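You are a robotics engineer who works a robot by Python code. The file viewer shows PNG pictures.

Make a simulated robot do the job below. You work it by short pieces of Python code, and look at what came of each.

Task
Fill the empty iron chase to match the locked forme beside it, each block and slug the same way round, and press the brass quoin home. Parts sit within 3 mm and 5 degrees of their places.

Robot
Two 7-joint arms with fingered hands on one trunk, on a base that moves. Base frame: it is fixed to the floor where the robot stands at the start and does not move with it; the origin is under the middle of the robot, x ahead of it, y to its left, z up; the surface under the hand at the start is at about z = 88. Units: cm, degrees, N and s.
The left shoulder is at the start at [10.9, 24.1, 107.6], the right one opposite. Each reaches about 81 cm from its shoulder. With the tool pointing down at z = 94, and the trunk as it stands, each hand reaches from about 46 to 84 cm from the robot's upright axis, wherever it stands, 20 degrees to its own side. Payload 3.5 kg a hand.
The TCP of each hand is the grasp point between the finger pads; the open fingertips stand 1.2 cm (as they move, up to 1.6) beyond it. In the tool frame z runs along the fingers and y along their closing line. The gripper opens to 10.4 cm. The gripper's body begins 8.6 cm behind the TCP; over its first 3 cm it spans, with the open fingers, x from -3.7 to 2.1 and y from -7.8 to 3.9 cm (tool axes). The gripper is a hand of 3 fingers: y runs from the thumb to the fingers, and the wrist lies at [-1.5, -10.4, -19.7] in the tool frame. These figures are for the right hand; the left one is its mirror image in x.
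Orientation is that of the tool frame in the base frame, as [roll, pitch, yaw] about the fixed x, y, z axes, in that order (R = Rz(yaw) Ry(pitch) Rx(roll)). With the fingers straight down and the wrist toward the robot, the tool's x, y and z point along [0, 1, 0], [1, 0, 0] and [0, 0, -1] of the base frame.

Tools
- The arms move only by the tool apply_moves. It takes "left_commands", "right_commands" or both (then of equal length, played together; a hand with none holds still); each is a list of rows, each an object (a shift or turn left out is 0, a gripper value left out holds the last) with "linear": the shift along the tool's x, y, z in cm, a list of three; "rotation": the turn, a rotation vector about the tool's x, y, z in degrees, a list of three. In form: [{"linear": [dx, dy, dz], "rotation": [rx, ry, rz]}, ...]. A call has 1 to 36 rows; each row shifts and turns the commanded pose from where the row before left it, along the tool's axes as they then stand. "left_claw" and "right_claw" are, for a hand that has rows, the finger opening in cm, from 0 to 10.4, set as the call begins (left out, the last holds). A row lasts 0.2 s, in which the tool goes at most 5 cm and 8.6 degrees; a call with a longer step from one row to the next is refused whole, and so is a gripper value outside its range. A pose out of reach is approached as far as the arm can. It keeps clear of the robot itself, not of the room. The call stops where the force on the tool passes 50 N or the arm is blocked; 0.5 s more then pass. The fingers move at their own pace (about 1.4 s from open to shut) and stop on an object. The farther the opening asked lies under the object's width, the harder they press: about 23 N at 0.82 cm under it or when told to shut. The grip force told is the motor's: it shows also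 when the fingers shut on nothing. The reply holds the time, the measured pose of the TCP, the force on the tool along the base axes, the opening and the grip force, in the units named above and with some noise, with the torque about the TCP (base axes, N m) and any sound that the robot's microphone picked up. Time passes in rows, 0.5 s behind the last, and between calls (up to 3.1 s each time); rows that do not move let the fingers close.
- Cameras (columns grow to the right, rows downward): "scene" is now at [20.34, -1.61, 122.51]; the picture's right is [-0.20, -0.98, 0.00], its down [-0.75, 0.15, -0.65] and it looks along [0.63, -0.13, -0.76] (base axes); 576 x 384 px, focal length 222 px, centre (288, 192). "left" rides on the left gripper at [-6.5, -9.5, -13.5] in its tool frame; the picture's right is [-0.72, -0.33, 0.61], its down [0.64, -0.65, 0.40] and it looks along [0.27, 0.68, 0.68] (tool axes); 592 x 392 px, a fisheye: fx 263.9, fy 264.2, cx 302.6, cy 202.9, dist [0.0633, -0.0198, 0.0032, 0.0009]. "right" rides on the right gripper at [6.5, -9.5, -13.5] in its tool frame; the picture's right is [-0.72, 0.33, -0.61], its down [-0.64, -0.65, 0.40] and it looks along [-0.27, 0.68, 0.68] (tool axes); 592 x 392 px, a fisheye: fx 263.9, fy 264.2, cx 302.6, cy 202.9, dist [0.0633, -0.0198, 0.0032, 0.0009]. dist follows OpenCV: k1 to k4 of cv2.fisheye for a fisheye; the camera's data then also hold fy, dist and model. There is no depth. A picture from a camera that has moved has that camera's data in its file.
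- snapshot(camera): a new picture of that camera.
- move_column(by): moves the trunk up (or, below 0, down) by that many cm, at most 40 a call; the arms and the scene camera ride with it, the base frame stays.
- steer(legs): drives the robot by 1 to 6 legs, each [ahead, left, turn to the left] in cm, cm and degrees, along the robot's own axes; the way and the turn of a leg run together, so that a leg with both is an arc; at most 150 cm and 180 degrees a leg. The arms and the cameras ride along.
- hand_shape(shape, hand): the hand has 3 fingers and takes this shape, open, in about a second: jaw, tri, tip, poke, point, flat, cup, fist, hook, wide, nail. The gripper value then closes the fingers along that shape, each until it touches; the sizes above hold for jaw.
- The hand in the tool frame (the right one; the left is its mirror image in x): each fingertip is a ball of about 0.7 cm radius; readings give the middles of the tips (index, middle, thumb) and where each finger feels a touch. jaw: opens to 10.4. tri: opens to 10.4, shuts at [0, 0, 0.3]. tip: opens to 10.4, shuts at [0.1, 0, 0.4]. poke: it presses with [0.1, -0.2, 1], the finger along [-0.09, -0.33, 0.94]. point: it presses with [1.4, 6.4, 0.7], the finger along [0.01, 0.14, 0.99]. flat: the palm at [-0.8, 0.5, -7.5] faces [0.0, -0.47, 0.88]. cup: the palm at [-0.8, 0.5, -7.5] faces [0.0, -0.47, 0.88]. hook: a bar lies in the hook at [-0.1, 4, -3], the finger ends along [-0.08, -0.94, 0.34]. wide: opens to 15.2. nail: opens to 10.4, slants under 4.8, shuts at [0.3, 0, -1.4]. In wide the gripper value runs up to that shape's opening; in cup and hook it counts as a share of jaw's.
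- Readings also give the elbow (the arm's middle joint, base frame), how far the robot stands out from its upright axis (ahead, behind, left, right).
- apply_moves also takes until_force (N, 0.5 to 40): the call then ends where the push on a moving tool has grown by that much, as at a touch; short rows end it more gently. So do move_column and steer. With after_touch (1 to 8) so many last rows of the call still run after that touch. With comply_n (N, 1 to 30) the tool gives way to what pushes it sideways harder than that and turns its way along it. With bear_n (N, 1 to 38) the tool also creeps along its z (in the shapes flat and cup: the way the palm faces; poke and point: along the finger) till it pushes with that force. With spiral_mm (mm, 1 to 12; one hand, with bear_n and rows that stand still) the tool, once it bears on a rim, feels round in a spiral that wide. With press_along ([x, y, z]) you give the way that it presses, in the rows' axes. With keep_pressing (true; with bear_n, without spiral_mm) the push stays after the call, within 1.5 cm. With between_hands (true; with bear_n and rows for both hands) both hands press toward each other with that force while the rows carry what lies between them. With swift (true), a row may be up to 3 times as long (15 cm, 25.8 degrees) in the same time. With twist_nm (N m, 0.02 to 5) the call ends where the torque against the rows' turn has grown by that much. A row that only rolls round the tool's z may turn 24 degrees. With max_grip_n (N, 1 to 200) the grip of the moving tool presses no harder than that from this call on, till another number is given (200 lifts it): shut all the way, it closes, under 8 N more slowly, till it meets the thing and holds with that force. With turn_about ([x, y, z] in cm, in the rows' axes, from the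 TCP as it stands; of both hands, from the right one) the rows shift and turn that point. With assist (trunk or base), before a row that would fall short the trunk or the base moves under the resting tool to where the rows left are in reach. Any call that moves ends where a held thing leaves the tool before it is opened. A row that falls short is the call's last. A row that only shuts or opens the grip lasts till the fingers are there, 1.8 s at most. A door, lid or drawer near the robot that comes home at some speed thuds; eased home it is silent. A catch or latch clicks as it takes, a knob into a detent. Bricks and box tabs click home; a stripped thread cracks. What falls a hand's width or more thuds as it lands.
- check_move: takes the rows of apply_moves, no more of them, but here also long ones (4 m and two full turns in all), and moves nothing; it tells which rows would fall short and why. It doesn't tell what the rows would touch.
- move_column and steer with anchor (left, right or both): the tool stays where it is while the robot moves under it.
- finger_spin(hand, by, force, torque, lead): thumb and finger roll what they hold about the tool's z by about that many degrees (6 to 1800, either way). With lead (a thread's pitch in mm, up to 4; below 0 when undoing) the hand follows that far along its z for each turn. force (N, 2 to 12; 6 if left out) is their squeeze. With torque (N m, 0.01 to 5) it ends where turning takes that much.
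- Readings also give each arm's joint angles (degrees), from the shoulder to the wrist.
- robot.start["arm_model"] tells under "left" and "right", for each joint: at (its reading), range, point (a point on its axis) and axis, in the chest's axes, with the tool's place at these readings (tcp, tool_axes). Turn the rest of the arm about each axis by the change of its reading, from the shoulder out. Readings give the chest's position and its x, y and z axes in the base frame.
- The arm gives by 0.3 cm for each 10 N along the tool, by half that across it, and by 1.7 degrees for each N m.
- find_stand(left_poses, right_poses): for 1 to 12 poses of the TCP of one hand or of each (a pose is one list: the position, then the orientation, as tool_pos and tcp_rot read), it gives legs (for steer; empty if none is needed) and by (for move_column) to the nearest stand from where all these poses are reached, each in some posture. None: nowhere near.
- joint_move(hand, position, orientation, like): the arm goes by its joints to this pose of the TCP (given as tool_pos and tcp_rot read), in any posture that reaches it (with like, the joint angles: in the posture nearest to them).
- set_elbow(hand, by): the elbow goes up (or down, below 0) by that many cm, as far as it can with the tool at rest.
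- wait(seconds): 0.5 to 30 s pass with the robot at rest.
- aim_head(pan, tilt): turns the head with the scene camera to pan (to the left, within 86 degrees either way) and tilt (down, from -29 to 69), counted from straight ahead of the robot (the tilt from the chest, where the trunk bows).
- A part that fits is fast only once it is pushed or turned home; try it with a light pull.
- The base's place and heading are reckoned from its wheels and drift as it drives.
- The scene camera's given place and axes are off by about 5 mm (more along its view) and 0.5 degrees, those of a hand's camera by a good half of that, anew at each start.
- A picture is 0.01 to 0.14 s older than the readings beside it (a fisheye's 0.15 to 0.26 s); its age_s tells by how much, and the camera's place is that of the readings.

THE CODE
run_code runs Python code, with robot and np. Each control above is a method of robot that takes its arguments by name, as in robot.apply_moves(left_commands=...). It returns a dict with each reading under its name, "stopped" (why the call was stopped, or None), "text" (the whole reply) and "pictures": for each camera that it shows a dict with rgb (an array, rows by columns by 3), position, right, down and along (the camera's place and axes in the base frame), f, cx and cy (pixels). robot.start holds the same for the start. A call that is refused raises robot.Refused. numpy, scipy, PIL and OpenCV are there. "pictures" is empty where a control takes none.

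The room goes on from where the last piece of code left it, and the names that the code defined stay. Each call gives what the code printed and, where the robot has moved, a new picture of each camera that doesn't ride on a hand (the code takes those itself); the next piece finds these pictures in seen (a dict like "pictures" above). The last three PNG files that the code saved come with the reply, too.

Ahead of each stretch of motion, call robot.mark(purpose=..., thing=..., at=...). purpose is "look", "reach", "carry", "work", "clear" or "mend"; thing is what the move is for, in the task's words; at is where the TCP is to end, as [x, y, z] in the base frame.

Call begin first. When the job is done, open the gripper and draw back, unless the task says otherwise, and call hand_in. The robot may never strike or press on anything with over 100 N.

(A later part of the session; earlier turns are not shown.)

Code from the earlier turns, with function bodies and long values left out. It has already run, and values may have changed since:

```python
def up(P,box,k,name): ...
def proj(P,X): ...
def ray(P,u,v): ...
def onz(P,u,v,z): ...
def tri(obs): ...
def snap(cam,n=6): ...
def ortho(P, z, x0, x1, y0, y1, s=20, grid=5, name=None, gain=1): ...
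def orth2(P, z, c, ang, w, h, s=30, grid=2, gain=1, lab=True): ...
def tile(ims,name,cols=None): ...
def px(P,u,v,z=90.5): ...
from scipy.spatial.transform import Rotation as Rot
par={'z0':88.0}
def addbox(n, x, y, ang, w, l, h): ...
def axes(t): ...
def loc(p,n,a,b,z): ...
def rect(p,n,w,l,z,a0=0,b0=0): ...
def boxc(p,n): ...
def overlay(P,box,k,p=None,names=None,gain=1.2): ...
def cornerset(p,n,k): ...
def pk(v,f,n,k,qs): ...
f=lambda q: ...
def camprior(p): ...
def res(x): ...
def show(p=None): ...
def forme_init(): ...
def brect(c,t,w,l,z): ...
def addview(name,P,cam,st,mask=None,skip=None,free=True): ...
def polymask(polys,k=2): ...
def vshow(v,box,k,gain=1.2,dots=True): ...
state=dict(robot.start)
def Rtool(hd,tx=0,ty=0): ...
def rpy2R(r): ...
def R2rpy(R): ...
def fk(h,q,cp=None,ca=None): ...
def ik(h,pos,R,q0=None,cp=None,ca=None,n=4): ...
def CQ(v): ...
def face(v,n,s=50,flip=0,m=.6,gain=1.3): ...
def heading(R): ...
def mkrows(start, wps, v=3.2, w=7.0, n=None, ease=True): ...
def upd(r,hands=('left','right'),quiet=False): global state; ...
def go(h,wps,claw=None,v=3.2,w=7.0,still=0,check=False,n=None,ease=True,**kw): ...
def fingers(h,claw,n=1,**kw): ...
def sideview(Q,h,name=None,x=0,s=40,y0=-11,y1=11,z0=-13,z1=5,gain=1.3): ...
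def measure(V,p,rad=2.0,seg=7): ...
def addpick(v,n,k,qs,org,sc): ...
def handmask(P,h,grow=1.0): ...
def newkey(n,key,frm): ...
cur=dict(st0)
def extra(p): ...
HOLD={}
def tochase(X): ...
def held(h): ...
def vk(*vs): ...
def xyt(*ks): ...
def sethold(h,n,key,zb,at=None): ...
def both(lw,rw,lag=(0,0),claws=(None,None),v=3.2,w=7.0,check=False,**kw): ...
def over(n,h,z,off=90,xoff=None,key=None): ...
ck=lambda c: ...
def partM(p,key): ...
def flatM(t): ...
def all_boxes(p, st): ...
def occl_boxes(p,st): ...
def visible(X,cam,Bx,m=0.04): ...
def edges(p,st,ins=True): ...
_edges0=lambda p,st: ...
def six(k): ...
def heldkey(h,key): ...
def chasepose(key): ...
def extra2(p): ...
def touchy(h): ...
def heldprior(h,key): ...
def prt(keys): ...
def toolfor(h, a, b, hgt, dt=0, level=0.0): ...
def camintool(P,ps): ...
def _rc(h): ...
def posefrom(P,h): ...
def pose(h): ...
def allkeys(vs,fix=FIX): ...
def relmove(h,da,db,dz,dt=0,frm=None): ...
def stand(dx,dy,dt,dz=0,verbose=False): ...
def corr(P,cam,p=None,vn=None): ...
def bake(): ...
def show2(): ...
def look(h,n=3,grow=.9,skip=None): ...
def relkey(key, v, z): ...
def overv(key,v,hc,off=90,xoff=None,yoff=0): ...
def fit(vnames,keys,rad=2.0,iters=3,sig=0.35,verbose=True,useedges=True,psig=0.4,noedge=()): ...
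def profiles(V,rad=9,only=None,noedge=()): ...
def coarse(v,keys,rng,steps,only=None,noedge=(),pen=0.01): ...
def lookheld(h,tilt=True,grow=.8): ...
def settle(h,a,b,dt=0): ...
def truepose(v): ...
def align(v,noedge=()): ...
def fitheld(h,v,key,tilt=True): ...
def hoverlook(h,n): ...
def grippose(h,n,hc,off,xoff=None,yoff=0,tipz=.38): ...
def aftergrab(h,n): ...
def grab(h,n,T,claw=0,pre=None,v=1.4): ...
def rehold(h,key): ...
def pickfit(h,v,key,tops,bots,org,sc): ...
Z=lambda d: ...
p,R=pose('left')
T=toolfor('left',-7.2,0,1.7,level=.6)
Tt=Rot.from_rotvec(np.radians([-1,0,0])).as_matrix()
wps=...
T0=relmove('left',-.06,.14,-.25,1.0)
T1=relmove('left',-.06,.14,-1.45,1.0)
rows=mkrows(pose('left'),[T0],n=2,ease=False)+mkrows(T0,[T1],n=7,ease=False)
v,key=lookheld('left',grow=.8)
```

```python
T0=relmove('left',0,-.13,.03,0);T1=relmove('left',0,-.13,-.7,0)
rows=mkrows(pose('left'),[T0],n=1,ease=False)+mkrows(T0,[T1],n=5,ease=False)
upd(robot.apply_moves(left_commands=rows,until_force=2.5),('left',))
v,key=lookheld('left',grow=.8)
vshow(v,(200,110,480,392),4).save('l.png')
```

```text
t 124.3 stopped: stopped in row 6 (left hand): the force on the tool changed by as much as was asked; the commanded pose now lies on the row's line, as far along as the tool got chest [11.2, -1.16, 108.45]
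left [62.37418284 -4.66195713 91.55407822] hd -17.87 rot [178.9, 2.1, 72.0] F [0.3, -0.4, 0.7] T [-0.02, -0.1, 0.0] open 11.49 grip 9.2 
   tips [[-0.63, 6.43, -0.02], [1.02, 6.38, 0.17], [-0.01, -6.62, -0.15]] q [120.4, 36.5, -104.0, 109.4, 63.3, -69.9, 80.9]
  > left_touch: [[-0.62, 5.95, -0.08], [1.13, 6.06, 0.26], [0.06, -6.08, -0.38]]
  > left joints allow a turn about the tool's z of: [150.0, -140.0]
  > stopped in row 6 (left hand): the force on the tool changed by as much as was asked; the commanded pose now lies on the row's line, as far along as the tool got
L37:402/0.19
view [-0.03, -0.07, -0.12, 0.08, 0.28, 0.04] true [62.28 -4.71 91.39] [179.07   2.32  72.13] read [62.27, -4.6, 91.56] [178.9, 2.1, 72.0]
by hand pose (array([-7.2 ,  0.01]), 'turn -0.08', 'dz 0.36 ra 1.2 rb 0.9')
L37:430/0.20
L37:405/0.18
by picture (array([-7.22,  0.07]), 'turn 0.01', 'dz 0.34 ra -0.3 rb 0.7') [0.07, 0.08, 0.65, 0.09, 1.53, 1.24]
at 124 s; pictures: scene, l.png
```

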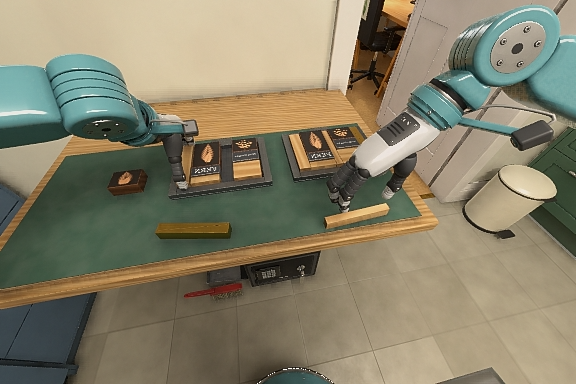

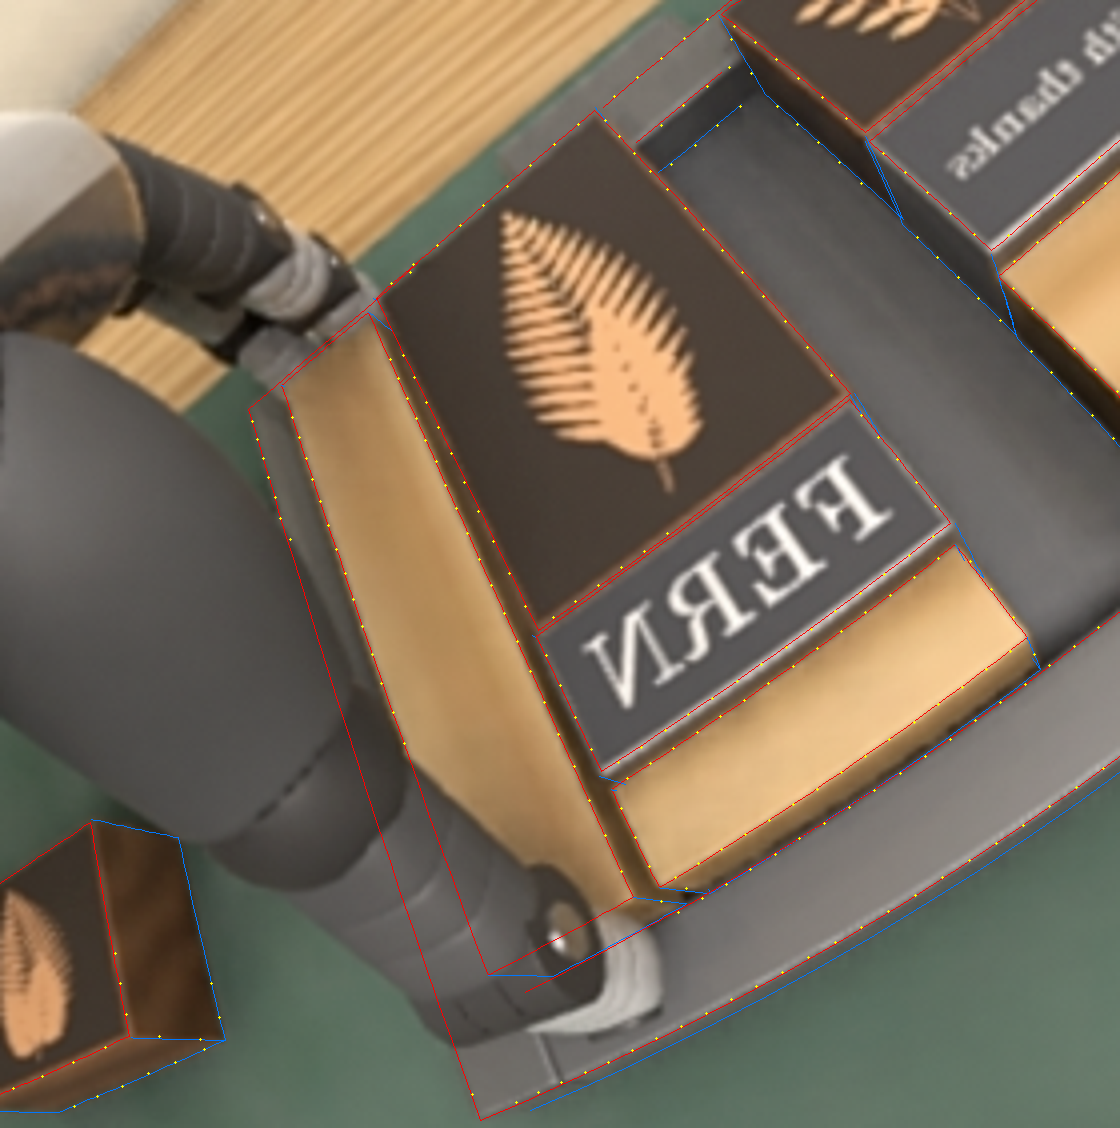

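```python
p,R=pose('left');pk_=np.array([60.,15,103])
robot.mark(purpose='clear',thing='thick wood strip',at=pk_.tolist())
fingers('left',12.9)
v=settle('left',-7.22,0)
vshow(v,(200,110,480,392),3).save('l.png')
p,R=pose('left')
go('left',[(p+[0,0,2.5],R),(p+[-.5,6,7],Rtool(-26)),(pk_,Rtool(-40))],v=2.8)
robot.mark(purpose='reach',thing='thin wood strip',at=over('reg','right',90.4,off=0)[0].tolist())
upd(robot.hand_shape(shape='wide',hand='right'),('right',))
v=hoverlook('right','reg')
vshow(v,(100,100,420,392),3.5).save('r.png')
```

```text
t 125.8 stopped: None chest [11.2, -1.17, 108.45]
left [62.29772686 -4.62877191 91.4166159 ] hd -17.89 rot [179.0, 2.3, 72.1] F [-0.3, -0.2, -0.1] T [0.02, -0.02, 0.0] open 12.84 grip 0.0 
   tips [[-0.6, 7.14, -0.51], [0.99, 7.16, -0.38], [0.05, -7.19, -0.53]] q [120.3, 36.5, -104.0, 109.3, 63.5, -69.9, 80.8]
  > left_mean force: [0.0, -0.13, 0.05]
  > right_mean force: [-0.05, 0.0, 0.15]
  > left joints allow a turn about the tool's z of: [150.0, -140.0]
L38:440/0.20
view [0.01, -0.11, -0.02, -0.0, 0.2, 0.01] true [62.26 -4.74 91.36] [179.17   2.41  72.08] read [62.26, -4.63, 91.54] [179.0, 2.3, 72.1]
L38:438/0.25
A (array([-7.22,  0.01]), 'turn -0.04', 'dz 0.00 ra 0.0 rb 0.0')
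t 128.5 stopped: None chest [11.2, -1.13, 108.51]
left [ 59.80301848  14.99212226 103.1433548 ] hd -39.63 rot [179.9, -0.2, 50.4] F [-0.1, -0.2, -0.5] T [-0.05, 0.02, -0.01] open 12.84 grip 0.1 
   tips [[-0.61, 7.11, -0.51], [0.99, 7.16, -0.38], [0.05, -7.19, -0.53]] q [132.4, 73.8, -92.3, 116.1, 93.9, -74.3, 23.0]
  > left joints allow a turn about the tool's z of: [140.0, -170.0]
t 129.4 stopped: None chest [11.19, -1.13, 108.51]
right [ 34.91689649 -28.1280307   95.05220504] hd 76.34 rot [-179.6, 0.0, 166.3] F [0.1, 0.9, 0.1] T [-0.01, -0.02, 0.01] open 14.77 grip 0.0 
   tips [[0.56, 8.18, -1.29], [-1.12, 7.92, -1.08], [-0.1, -8.23, -1.29]] q [95.9, 64.1, -65.7, 124.1, 117.0, -75.4, -33.9]
R39:102/0.17
view [0.04, 0.01, -0.05, 0.09, -0.05, 0.05] true [ 34.96 -28.09  95.02] [-179.73   -0.2   166.39] read [35.04, -27.84, 95.21] [-179.6, 0.0, 166.3]
R39:101/0.12
reg moved [0.   0.02 0.04]
at 129 s; pictures: scene, l.png, r.png
```

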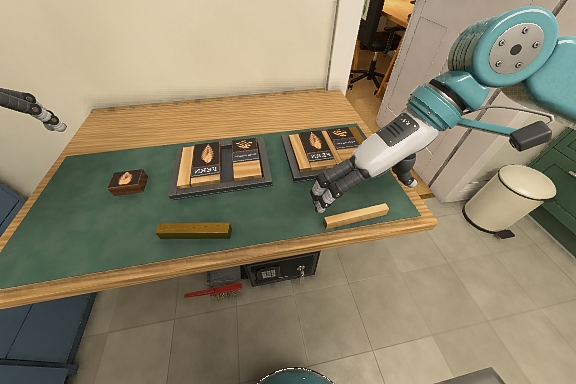

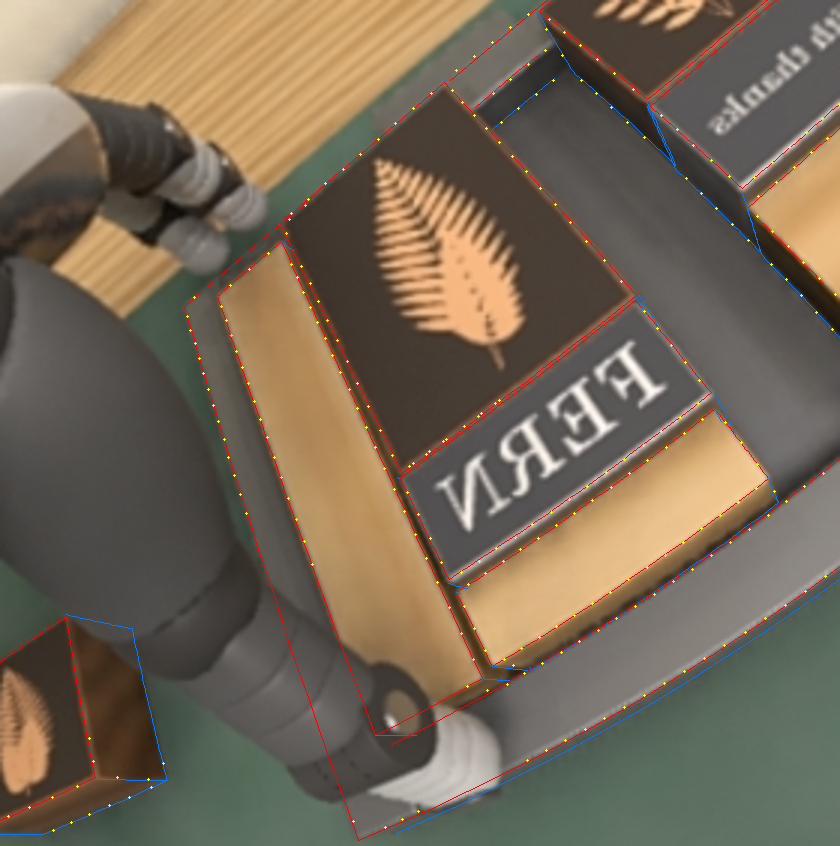

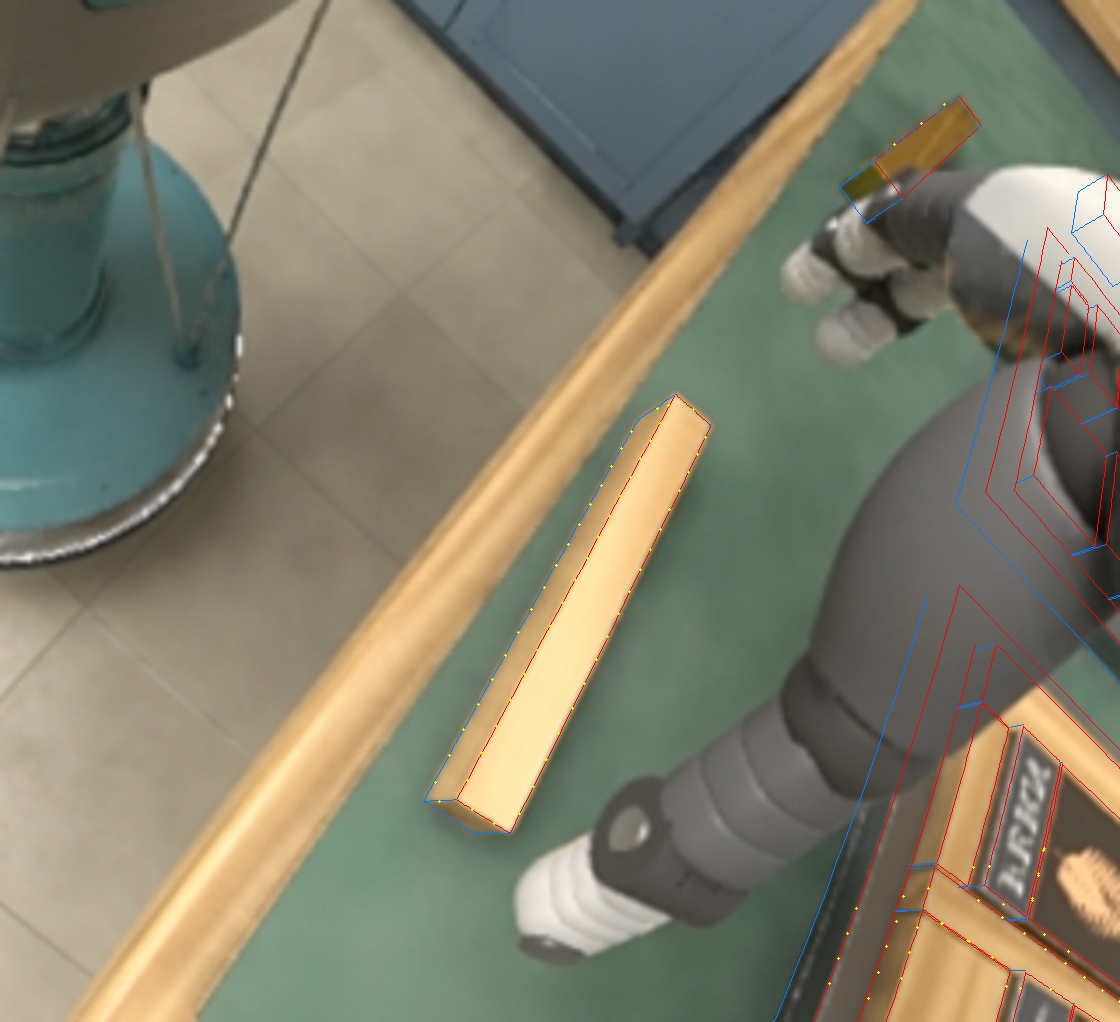

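```python
def endpose(n,z,xf=-.25,xt=-.1,tx=-1.1,yoff=0.05):
    key=cur[n][0];t=par[key+'.t']-np.degrees(np.arctan((xf-xt)/12));R=Rtool(t)
    return np.array([par[key+'.x'],par[key+'.y'],z])-R[:,0]*(xf+xt)/2+R[:,1]*yoff,R@Rot.from_rotvec(np.radians([tx,0,0])).as_matrix()
def intool(h,n):
    p,R=pose(h);key=cur[n][0];return [((loc(par,key,0,s*par[n+'.l']/2,par['z0']+par[n+'.h'])-p)@R).round(2) for s in(1,-1)]
T=endpose('reg',90.25)
go('right',[T],v=1.0,claw=12.7,until_force=4)
v=hoverlook('right','reg');print('top ends in tool',intool('right','reg'))
vshow(v,(180,140,400,392),4.5).save('r.png')
```

```text
t 131.8 stopped: None chest [11.19, -1.14, 108.51]
right [ 34.82366399 -27.59729468  90.32918302] hd 76.35 rot [178.9, 0.1, 166.3] F [0.0, -0.6, 0.3] T [0.0, 0.02, -0.01] open 12.74 grip 0.0 
   tips [[0.68, 6.98, -0.4], [-1.06, 7.07, -0.33], [-0.02, -7.14, -0.5]] q [88.6, 66.1, -68.0, 126.0, 112.1, -68.9, -37.9]
  > right joints allow a turn about the tool's z of: [40.0, -170.0]
R40:108/0.23
view [0.13, -0.07, 0.06, -0.31, -0.04, -0.01] true [ 34.96 -27.74  90.35] [1.7907e+02 1.5000e-01 1.6635e+02] read [34.76, -27.66, 90.3] [178.9, 0.1, 166.3]
R40:107/0.25
reg moved [ 0.01  0.02 -0.11]
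top ends in tool [array([-0.2 ,  5.9 , -0.47]), array([-0.09, -6.04, -0.66])]
at 132 s; pictures: scene, r.png
```

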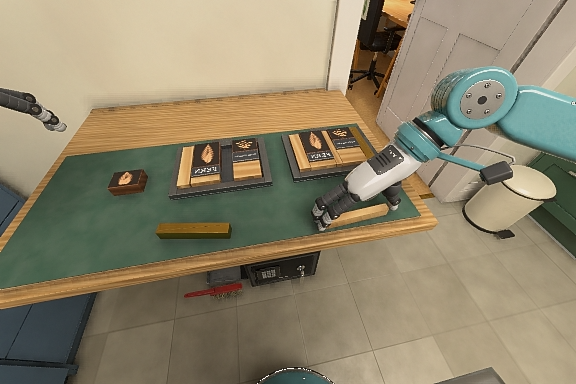

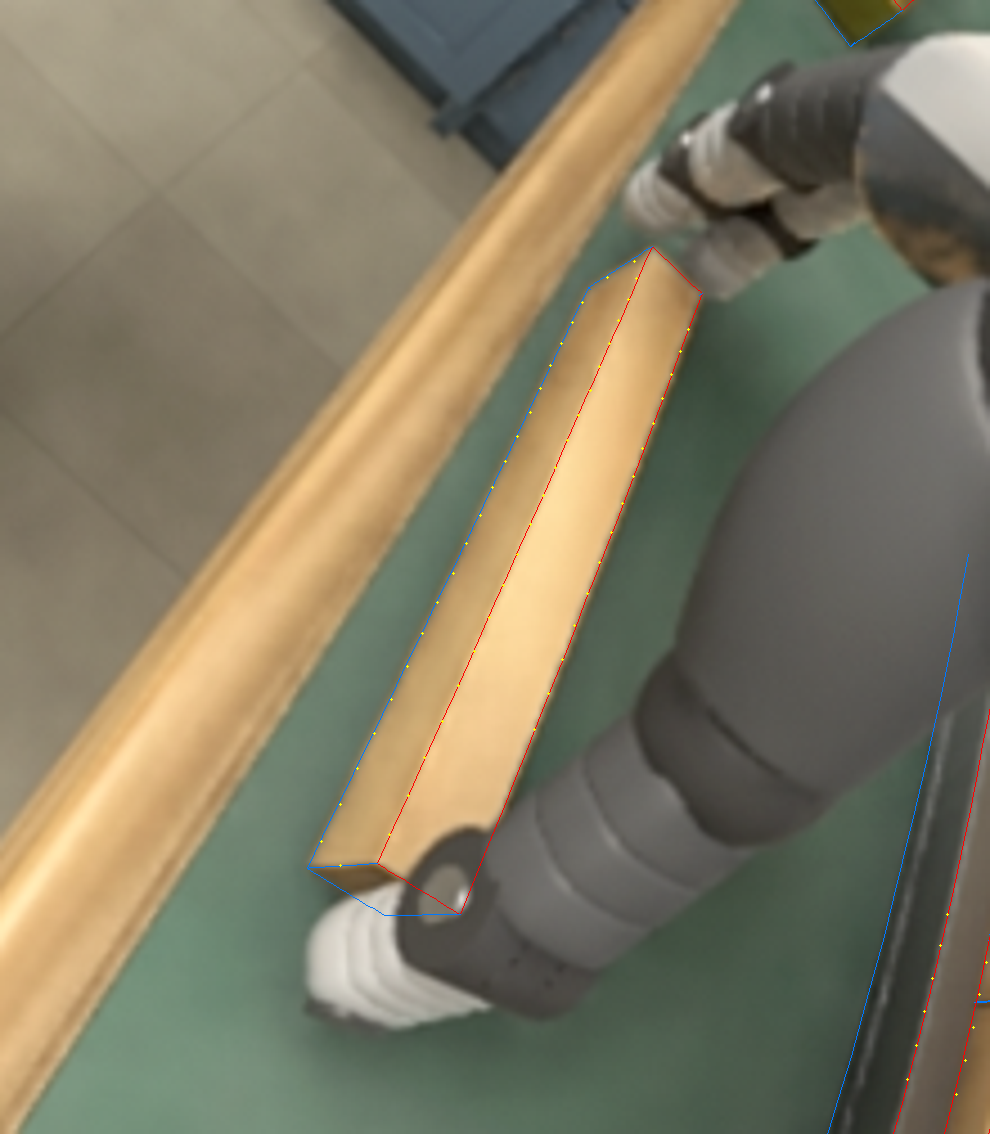

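```python
fingers('right',11.1,n=3,max_grip_n=7)
v=aftergrab('right','reg');print('top ends in tool',intool('right','reg'))
vshow(v,(180,140,400,392),4.5).save('r.png')
```

```text
t 133.4 stopped: None chest [11.18, -1.13, 108.51]
right [ 34.8143912  -27.5758199   90.31054026] hd 76.39 rot [179.0, 0.1, 166.4] F [-0.6, 0.0, 0.5] T [-0.04, -0.03, -0.01] open 11.81 grip 6.7 
   tips [[0.62, 6.04, 0.08], [-1.12, 6.72, -0.01], [0.04, -6.39, -0.14]] q [88.6, 66.1, -68.0, 126.1, 112.0, -68.9, -38.0]
  > left_mean force: [-0.03, -0.21, 0.0]
  > right_mean force: [-0.03, -0.05, 0.55]
  > right_touch: [[0.03, 6.0, -0.16], [-1.1, 6.19, 0.0], [0.01, -5.66, -0.48]]
  > right joints allow a turn about the tool's z of: [40.0, -170.0]
R41:81/0.38
view [0.03, -0.03, -0.03, -0.16, 0.05, -0.21] true [ 34.86 -27.67  90.25] [1.7896e+02 6.0000e-02 1.6618e+02] read [34.75, -27.65, 90.28] [179.0, 0.1, 166.4]
R41:104/0.13
reg_24.x=35.12(0.43) reg_24.y=-27.85(1.44) reg_24.t=73.33(0.15)
part bottom middle in tool [-0.3  -0.13  1.16] turn -2.84
touch y 0.21750000000000025
top ends in tool [array([-0.59,  5.87, -0.56]), array([-0.  , -6.06, -0.78])]
at 133 s; pictures: scene, r.png
```

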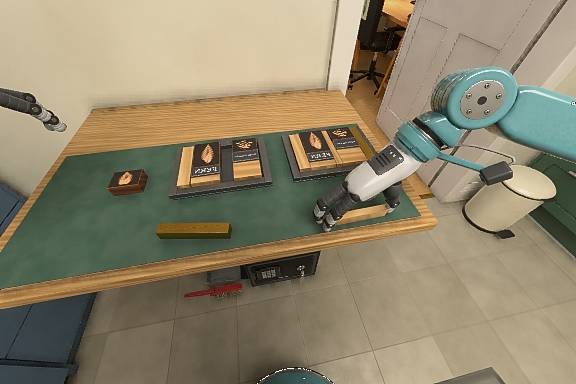

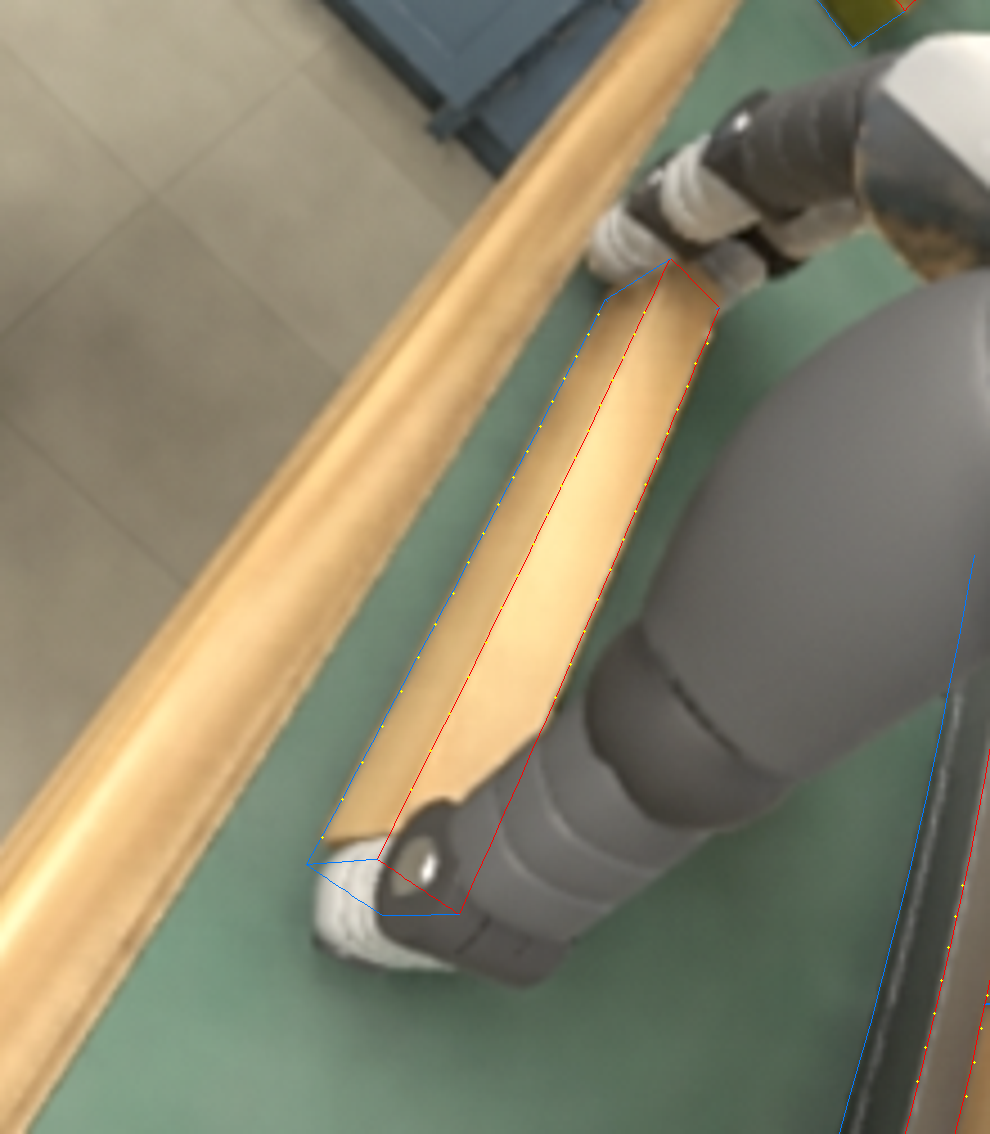

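```python
def touchy(h):
    t=state[h+'_touch'];f=[q[1] for q in t[:2] if q is not None and not isinstance(q,str)];return (max(f)+t[2][1])/2
HOLD['right']['p'][1]=0.26
p,R=pose('right')
robot.mark(purpose='carry',thing='thin wood strip',at=loc(par,'ch',1.7,0,92.5).tolist())
go('right',[(p+[0,0,1.0],R)],n=3,still=1)
if not state['stopped']:
    v,key=lookheld('right',grow=.8);rehold('right',key)
    vshow(v,(180,140,400,392),4.5).save('r.png')
```

```text
t 134.6 stopped: None chest [11.19, -1.13, 108.51]
right [ 34.8631763  -27.71996165  91.31429886] hd 76.36 rot [179.0, 0.1, 166.4] F [-0.1, 0.4, -0.5] T [0.01, -0.02, -0.01] open 11.94 grip 7.0 
   tips [[0.62, 6.04, 0.08], [-1.12, 6.72, -0.01], [0.08, -6.26, -0.23]] q [89.7, 65.8, -67.1, 125.7, 113.2, -70.1, -37.3]
  > right_touch: [[-0.03, 5.98, -0.05], [-1.11, 6.2, -0.01], [0.05, -5.65, -0.44]]
  > right joints allow a turn about the tool's z of: [40.0, -170.0]
R42:107/0.50
view [0.02, -0.0, -0.03, -0.1, -0.03, -0.11] true [ 34.91 -27.76  91.28] [1.7891e+02 1.0000e-02 1.6625e+02] read [34.84, -27.7, 91.33] [179.0, 0.1, 166.4]
by hand pose (array([ 23.24, -18.33]), 'turn -88.25', 'dz 0.64 ra 0.0 rb 0.0')
R42:108/0.17
R42:107/0.17
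by picture (array([ 23.25, -18.32]), 'turn -88.54', 'dz 0.63 ra -0.5 rb 0.3') [0.05, 0.07, 0.73, 0.08, 1.5, 0.66]
in tool [-0.31  0.25  1.17] up [-0.006  0.027 -1.   ] turn -3.13
at 135 s; pictures: scene, r.png
```

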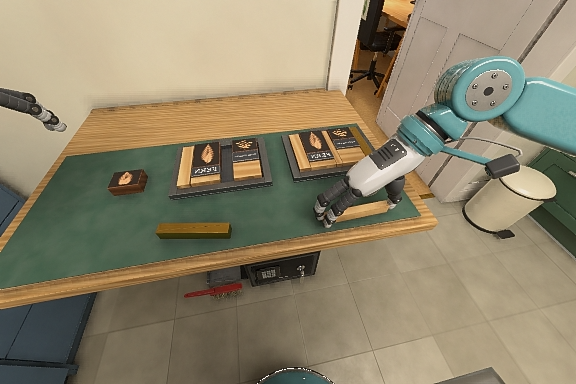

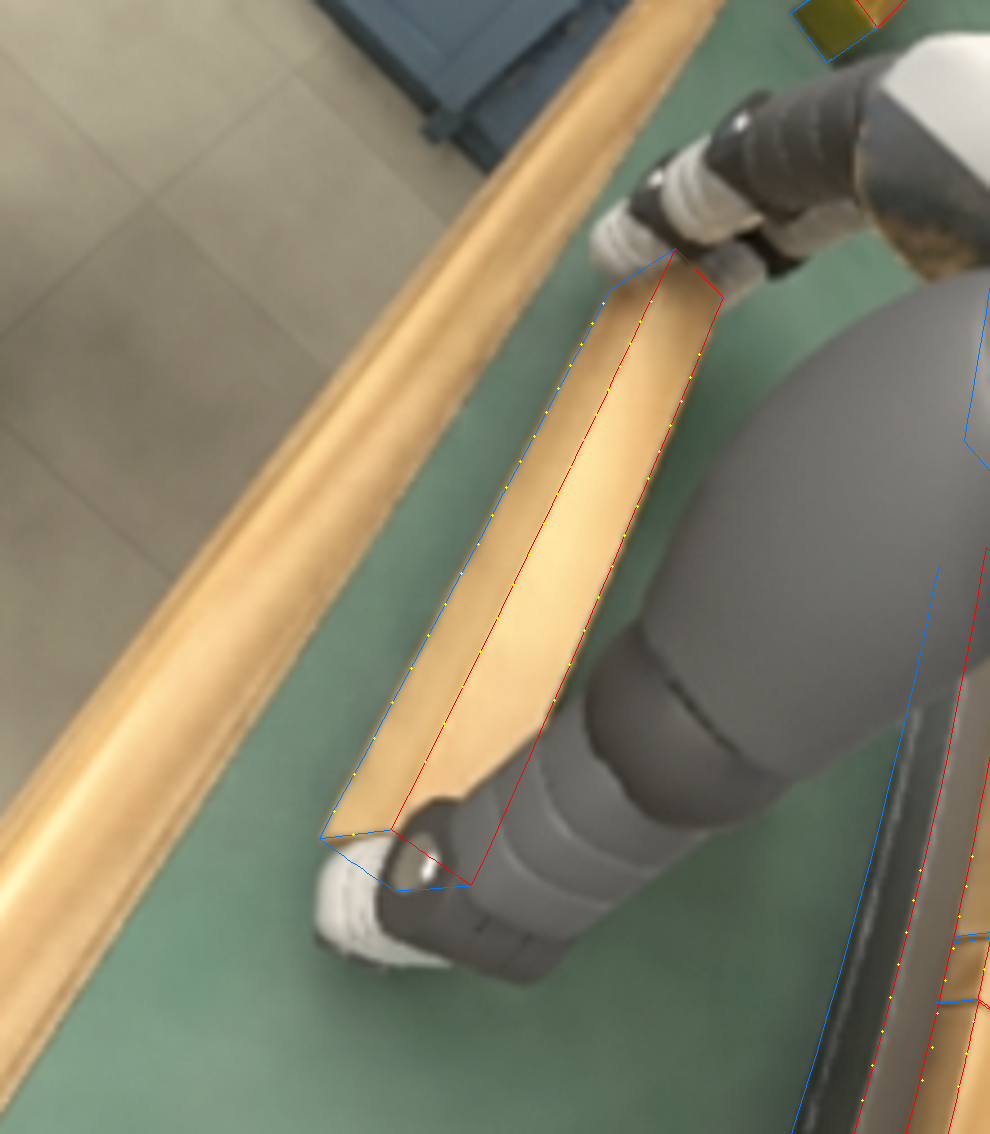

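```python
p,R=pose('right');T=toolfor('right',1.72,-.05,2.6,level=.8);print(T[0],R2rpy(T[1]))
Tt=Rot.from_rotvec(np.radians([-1.1,0,0])).as_matrix()
robot.mark(purpose='carry',thing='thin wood strip',at=T[0].tolist())
wps=[(p+[1,1.5,2.0],Rtool(73)@Tt),(np.array([45,-18,94.2]),Rtool(32)@Tt),(T[0]*[1,1,0]+[-2,-.3,94.0],Rtool(-10)@Tt),T]
go('right',wps,check=True)
go('right',wps,v=2.0,w=5.0)
if not state['stopped']:
    v,key=lookheld('right',grow=.8)
    vshow(v,(130,110,420,392),4).save('r.png')
```

```text
[ 59.20878388 -12.50651284  93.24707244] [178.74496581   0.28096221  74.79275675]
16 every row is in reach
right fingertips at the last pose, as now bent (base frame): [[65.0, -13.2, 93.4], [65.3, -15.0, 93.5], [53.0, -10.6, 93.4]]
t 139.2 stopped: None chest [11.16, -1.14, 108.56]
right [ 59.10458409 -12.298539    93.3439936 ] hd -14.94 rot [178.9, 0.5, 75.1] F [0.2, 0.7, -1.8] T [0.01, 0.03, -0.01] open 11.59 grip 7.0 
   tips [[0.64, 6.13, 0.15], [-1.04, 6.61, -0.02], [0.09, -6.48, -0.11]] q [106.5, 6.9, -83.9, 89.8, 54.8, -89.3, 78.0]
  > right_touch: [[0.03, 6.04, -0.13], [-1.01, 6.21, -0.01], [-0.03, -5.63, -0.71]]
  > right joints allow a turn about the tool's z of: [70.0, -120.0]
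R43:410/0.20
view [-0.09, -0.06, -0.11, 0.11, 0.22, -0.01] true [ 58.96 -12.33  93.18] [179.16   0.32  75.05] read [59.15, -12.26, 93.31] [178.9, 0.5, 75.1]
by hand pose (array([ 1.63, -0.34]), 'turn 0.25', 'dz 2.53 ra -0.7 rb -0.0')
R43:413/0.18
R43:409/0.18
by picture (array([ 1.68, -0.31]), 'turn 0.89', 'dz 2.49 ra 0.0 rb 1.0') [0.08, 0.05, 0.82, 0.08, 1.6, 0.81]
at 139 s; pictures: scene, r.png
```

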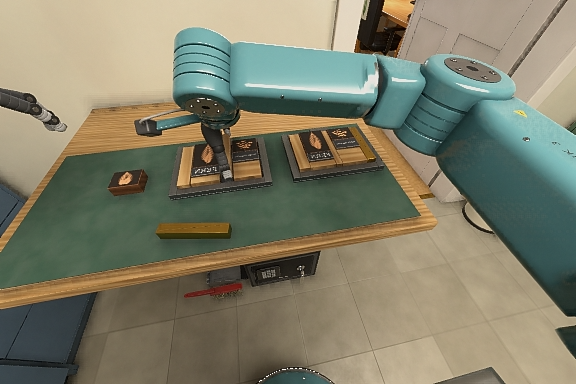

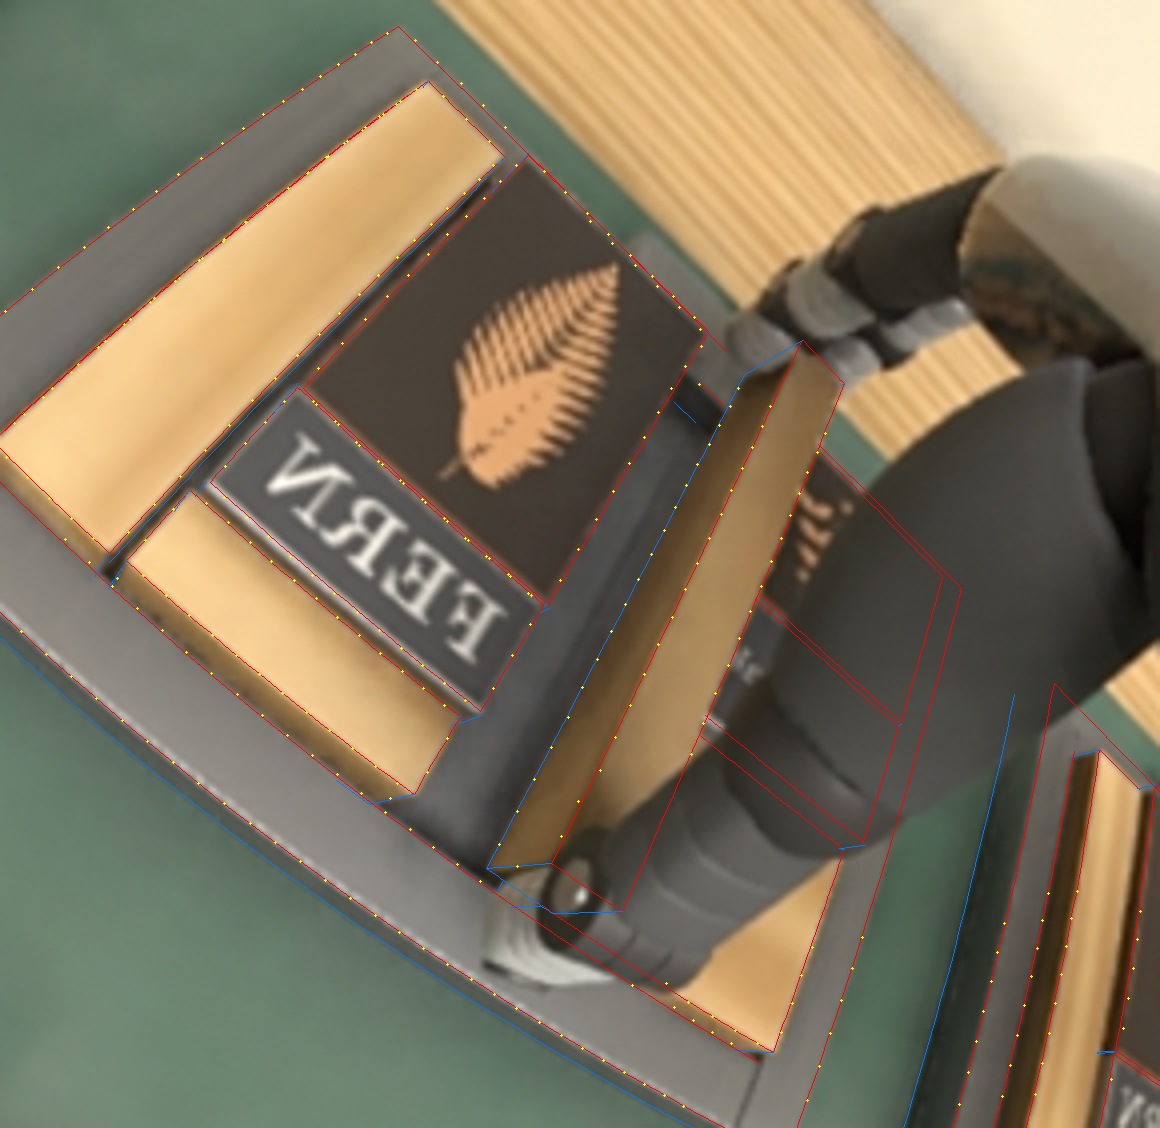

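```python
rehold('right',key)
T0=relmove('right',.02,.29,-.5,-1.8);T1=relmove('right',.02,.29,-2.1,-1.8)
robot.mark(purpose='carry',thing='thin wood strip',at=T1[0].tolist())
rows=mkrows(pose('right'),[T0],n=2,ease=False)+mkrows(T0,[T1],n=9,ease=False)
upd(robot.apply_moves(right_commands=rows,until_force=2.2),('right',))
v,key=lookheld('right',grow=.8)
vshow(v,(130,110,420,392),4).save('r.png')
```

```text
in tool [-0.36  0.28  1.22] up [-0.024  0.014 -1.   ] turn -2.5
t 142.2 stopped: stopped in row 11 (right hand): the force on the tool changed by as much as was asked; the commanded pose now lies on the row's line, as far along as the tool got chest [11.17, -1.13, 108.55]
right [ 59.31930764 -12.47459278  91.3818739 ] hd -16.39 rot [178.9, 0.4, 73.6] F [-0.5, 0.5, 1.3] T [0.03, 0.09, 0.0] open 11.59 grip 6.9 
   tips [[0.64, 6.13, 0.15], [-1.04, 6.61, -0.02], [0.09, -6.48, -0.11]] q [104.5, 6.5, -85.1, 89.2, 52.7, -88.8, 79.7]
  > right_touch: [[0.31, 5.99, -0.17], [-1.07, 6.26, 0.04], [0.01, -5.8, -0.48]]
  > right joints allow a turn about the tool's z of: [70.0, -120.0]
  > stopped in row 11 (right hand): the force on the tool changed by as much as was asked; the commanded pose now lies on the row's line, as far along as the tool got
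R44:402/0.23
view [0.07, 0.01, -0.04, 0.17, 0.33, -0.03] true [ 59.3  -12.43  91.27] [179.2    0.25  73.58] read [59.35, -12.39, 91.48] [178.9, 0.4, 73.6]
by hand pose (array([1.67, 0.04]), 'turn -0.58', 'dz 0.57 ra -0.0 rb 1.1')
R44:422/0.18
R44:420/0.18
by picture (array([ 1.68, -0.03]), 'turn -0.46', 'dz 0.50 ra 0.2 rb 1.8') [0.08, 0.06, 0.84, 0.08, 1.58, 0.87]
at 142 s; pictures: scene, r.png
```

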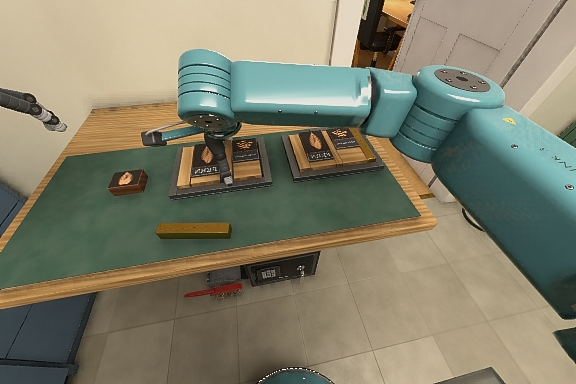

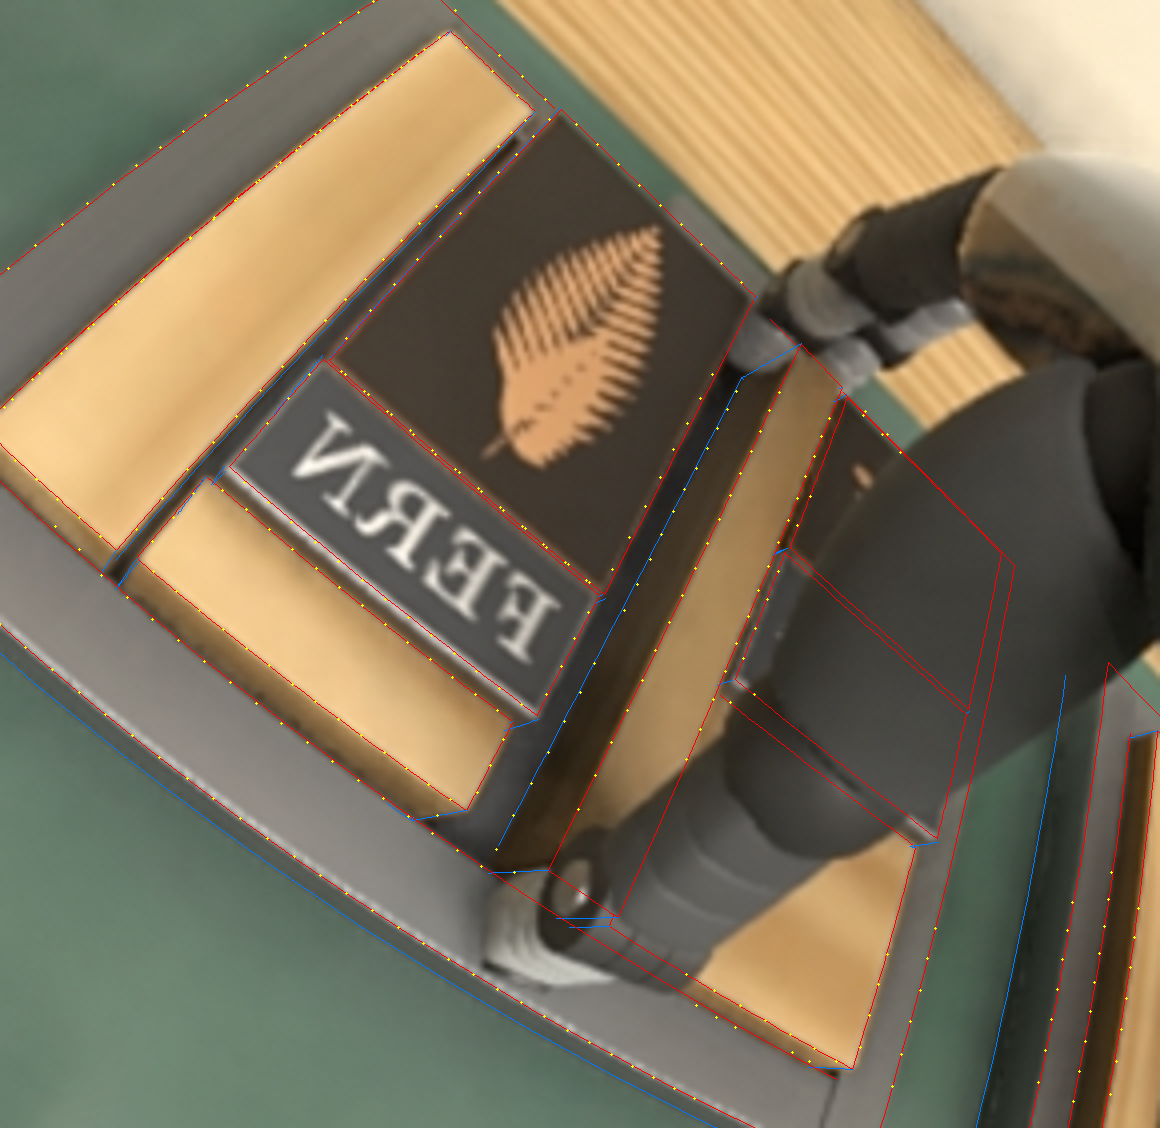

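```python
p,R=pose('right')
robot.mark(purpose='clear',thing='thin wood strip',at=(p+[0,0,3]).tolist())
fingers('right',12.9)
v=settle('right',1.68,0,-.5)
vshow(v,(130,110,420,392),3.5).save('r0.png')
p,R=pose('right');Tq=endpose('quoin',93.8,xf=-.15,xt=-.05)
wps=[(p+[0,0,2.2],R),((p+Tq[0])/2*[1,1,0]+[0,0,95],Rtool(22)),Tq]
go('right',wps+[endpose('quoin',90.3)],check=True)
```

```text
t 143.4 stopped: None chest [11.17, -1.13, 108.56]
right [ 59.36283433 -12.5224963   91.44436018] hd -16.41 rot [178.8, 0.4, 73.7] F [0.6, 0.6, 0.6] T [-0.02, -0.02, 0.01] open 12.89 grip 0.1 
   tips [[0.61, 7.04, -0.42], [-1.11, 7.25, -0.42], [-0.04, -7.24, -0.46]] q [104.5, 6.5, -85.1, 89.3, 52.6, -88.8, 79.8]
  > left_mean force: [0.31, 0.2, 0.05]
  > right_mean force: [0.03, -0.11, -0.08]
  > right joints allow a turn about the tool's z of: [70.0, -120.0]
R45:409/0.21
view [0.0, 0.04, -0.11, 0.24, 0.31, 0.02] true [ 59.3  -12.42  91.26] [179.06   0.25  73.61] read [59.36, -12.38, 91.46] [178.8, 0.4, 73.7]
R45:414/0.25
reg (array([1.78, 0.03]), 'turn -0.96', 'dz 0.00 ra 0.0 rb 0.0')
15 every row is in reach
right fingertips at the last pose, as now bent (base frame): [[49.0, 4.9, 90.8], [50.5, 4.2, 90.8], [42.7, -7.9, 90.6]]
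at 143 s; pictures: scene, r0.png
```

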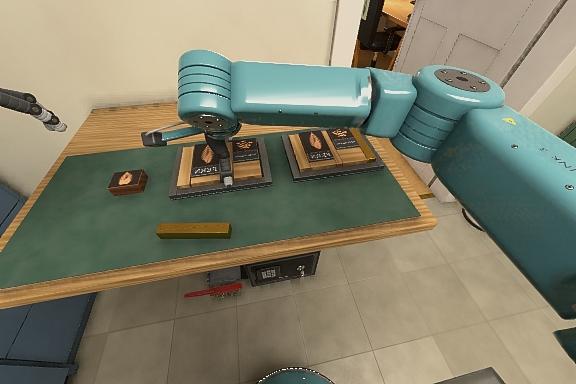

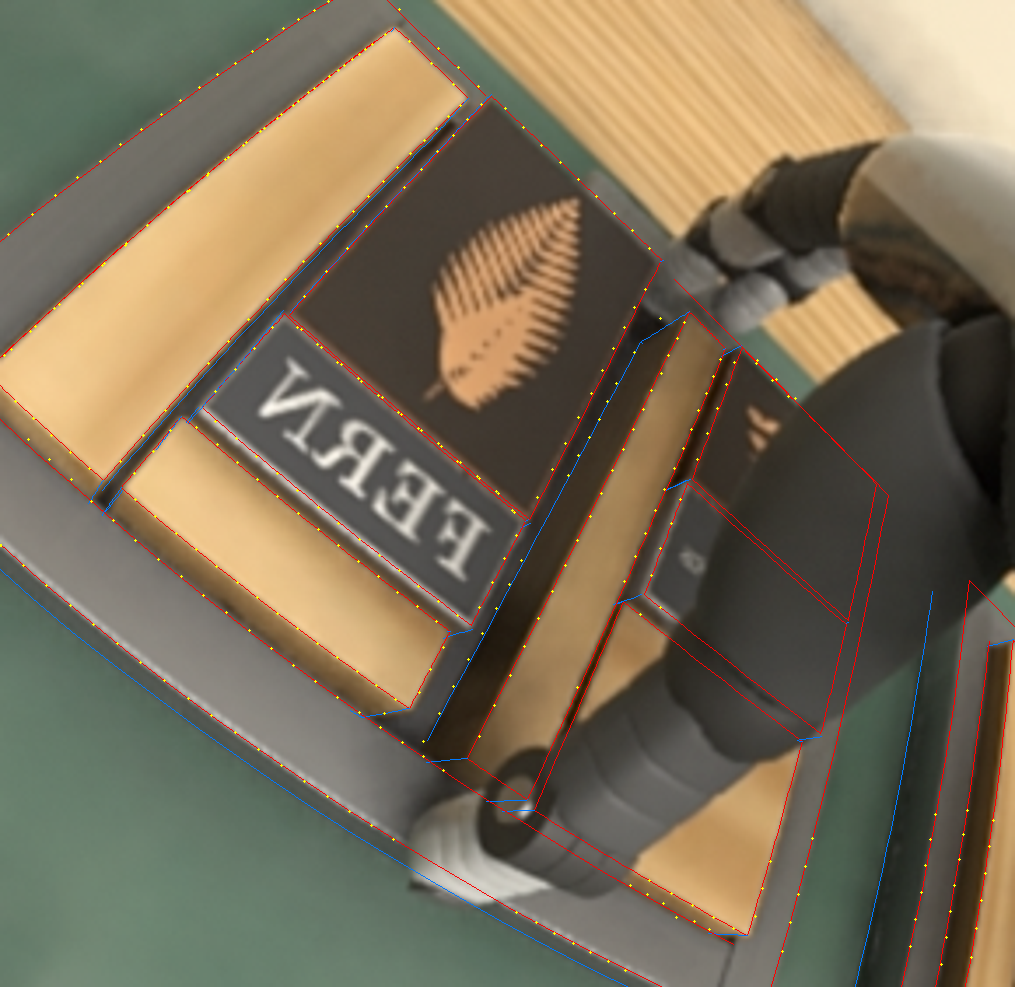

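```python
robot.mark(purpose='reach',thing='brass quoin',at=endpose('quoin',90.3)[0].tolist())
go('right',wps,v=2.6)
v=hoverlook('right','quoin')
vshow(v,(100,100,420,392),3).save('r0.png')
T=endpose('quoin',90.28,xf=-.14,xt=-.05)
go('right',[T],v=1.0,until_force=4)
v=hoverlook('right','quoin');print('top ends in tool',intool('right','quoin'))
vshow(v,(180,140,400,392),4.5).save('r.png')
```

```text
t 146.6 stopped: None chest [11.21, -1.11, 108.69]
right [46.28059869 -1.6291229  93.80885202] hd 61.19 rot [178.9, 0.7, 151.2] F [-1.7, 0.1, -0.7] T [-0.02, 0.0, -0.02] open 12.86 grip 0.0 
   tips [[0.6, 7.03, -0.55], [-1.11, 7.25, -0.42], [0.13, -7.17, -0.6]] q [100.2, 12.2, -76.1, 107.0, 79.5, -67.0, 15.8]
  > right joints allow a turn about the tool's z of: [140.0, -110.0]
R46:106/0.19
view [-0.0, -0.06, -0.04, -0.1, 0.07, -0.6] true [46.32 -1.83 93.75] [178.97   0.56 150.58] read [46.22, -1.59, 93.85] [178.9, 0.7, 151.2]
R46:106/0.16
quoin moved [-0.   -0.    0.09]
t 148.6 stopped: None chest [11.21, -1.12, 108.68]
right [45.94650648 -1.58131125 90.25038263] hd 62.11 rot [178.9, 0.2, 152.1] F [-0.1, 0.1, 0.0] T [-0.03, 0.0, 0.0] open 12.86 grip 0.1 
   tips [[0.6, 7.03, -0.55], [-1.11, 7.25, -0.42], [0.13, -7.17, -0.6]] q [96.1, 12.8, -78.7, 107.5, 76.1, -64.3, 14.6]
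  > right joints allow a turn about the tool's z of: [140.0, -110.0]
R47:101/0.19
view [0.04, 0.02, -0.1, -0.08, 0.13, 0.07] true [45.95 -1.57 90.12] [ 1.7897e+02 -2.0000e-02  1.5218e+02] read [45.9, -1.42, 90.26] [178.9, 0.2, 152.1]
R47:101/0.13
quoin moved [-0.02 -0.04  0.04]
top ends in tool [array([-0.38,  5.78, -0.91]), array([-0.19, -6.15, -1.13])]
at 149 s; pictures: scene, r0.png, r.png
```

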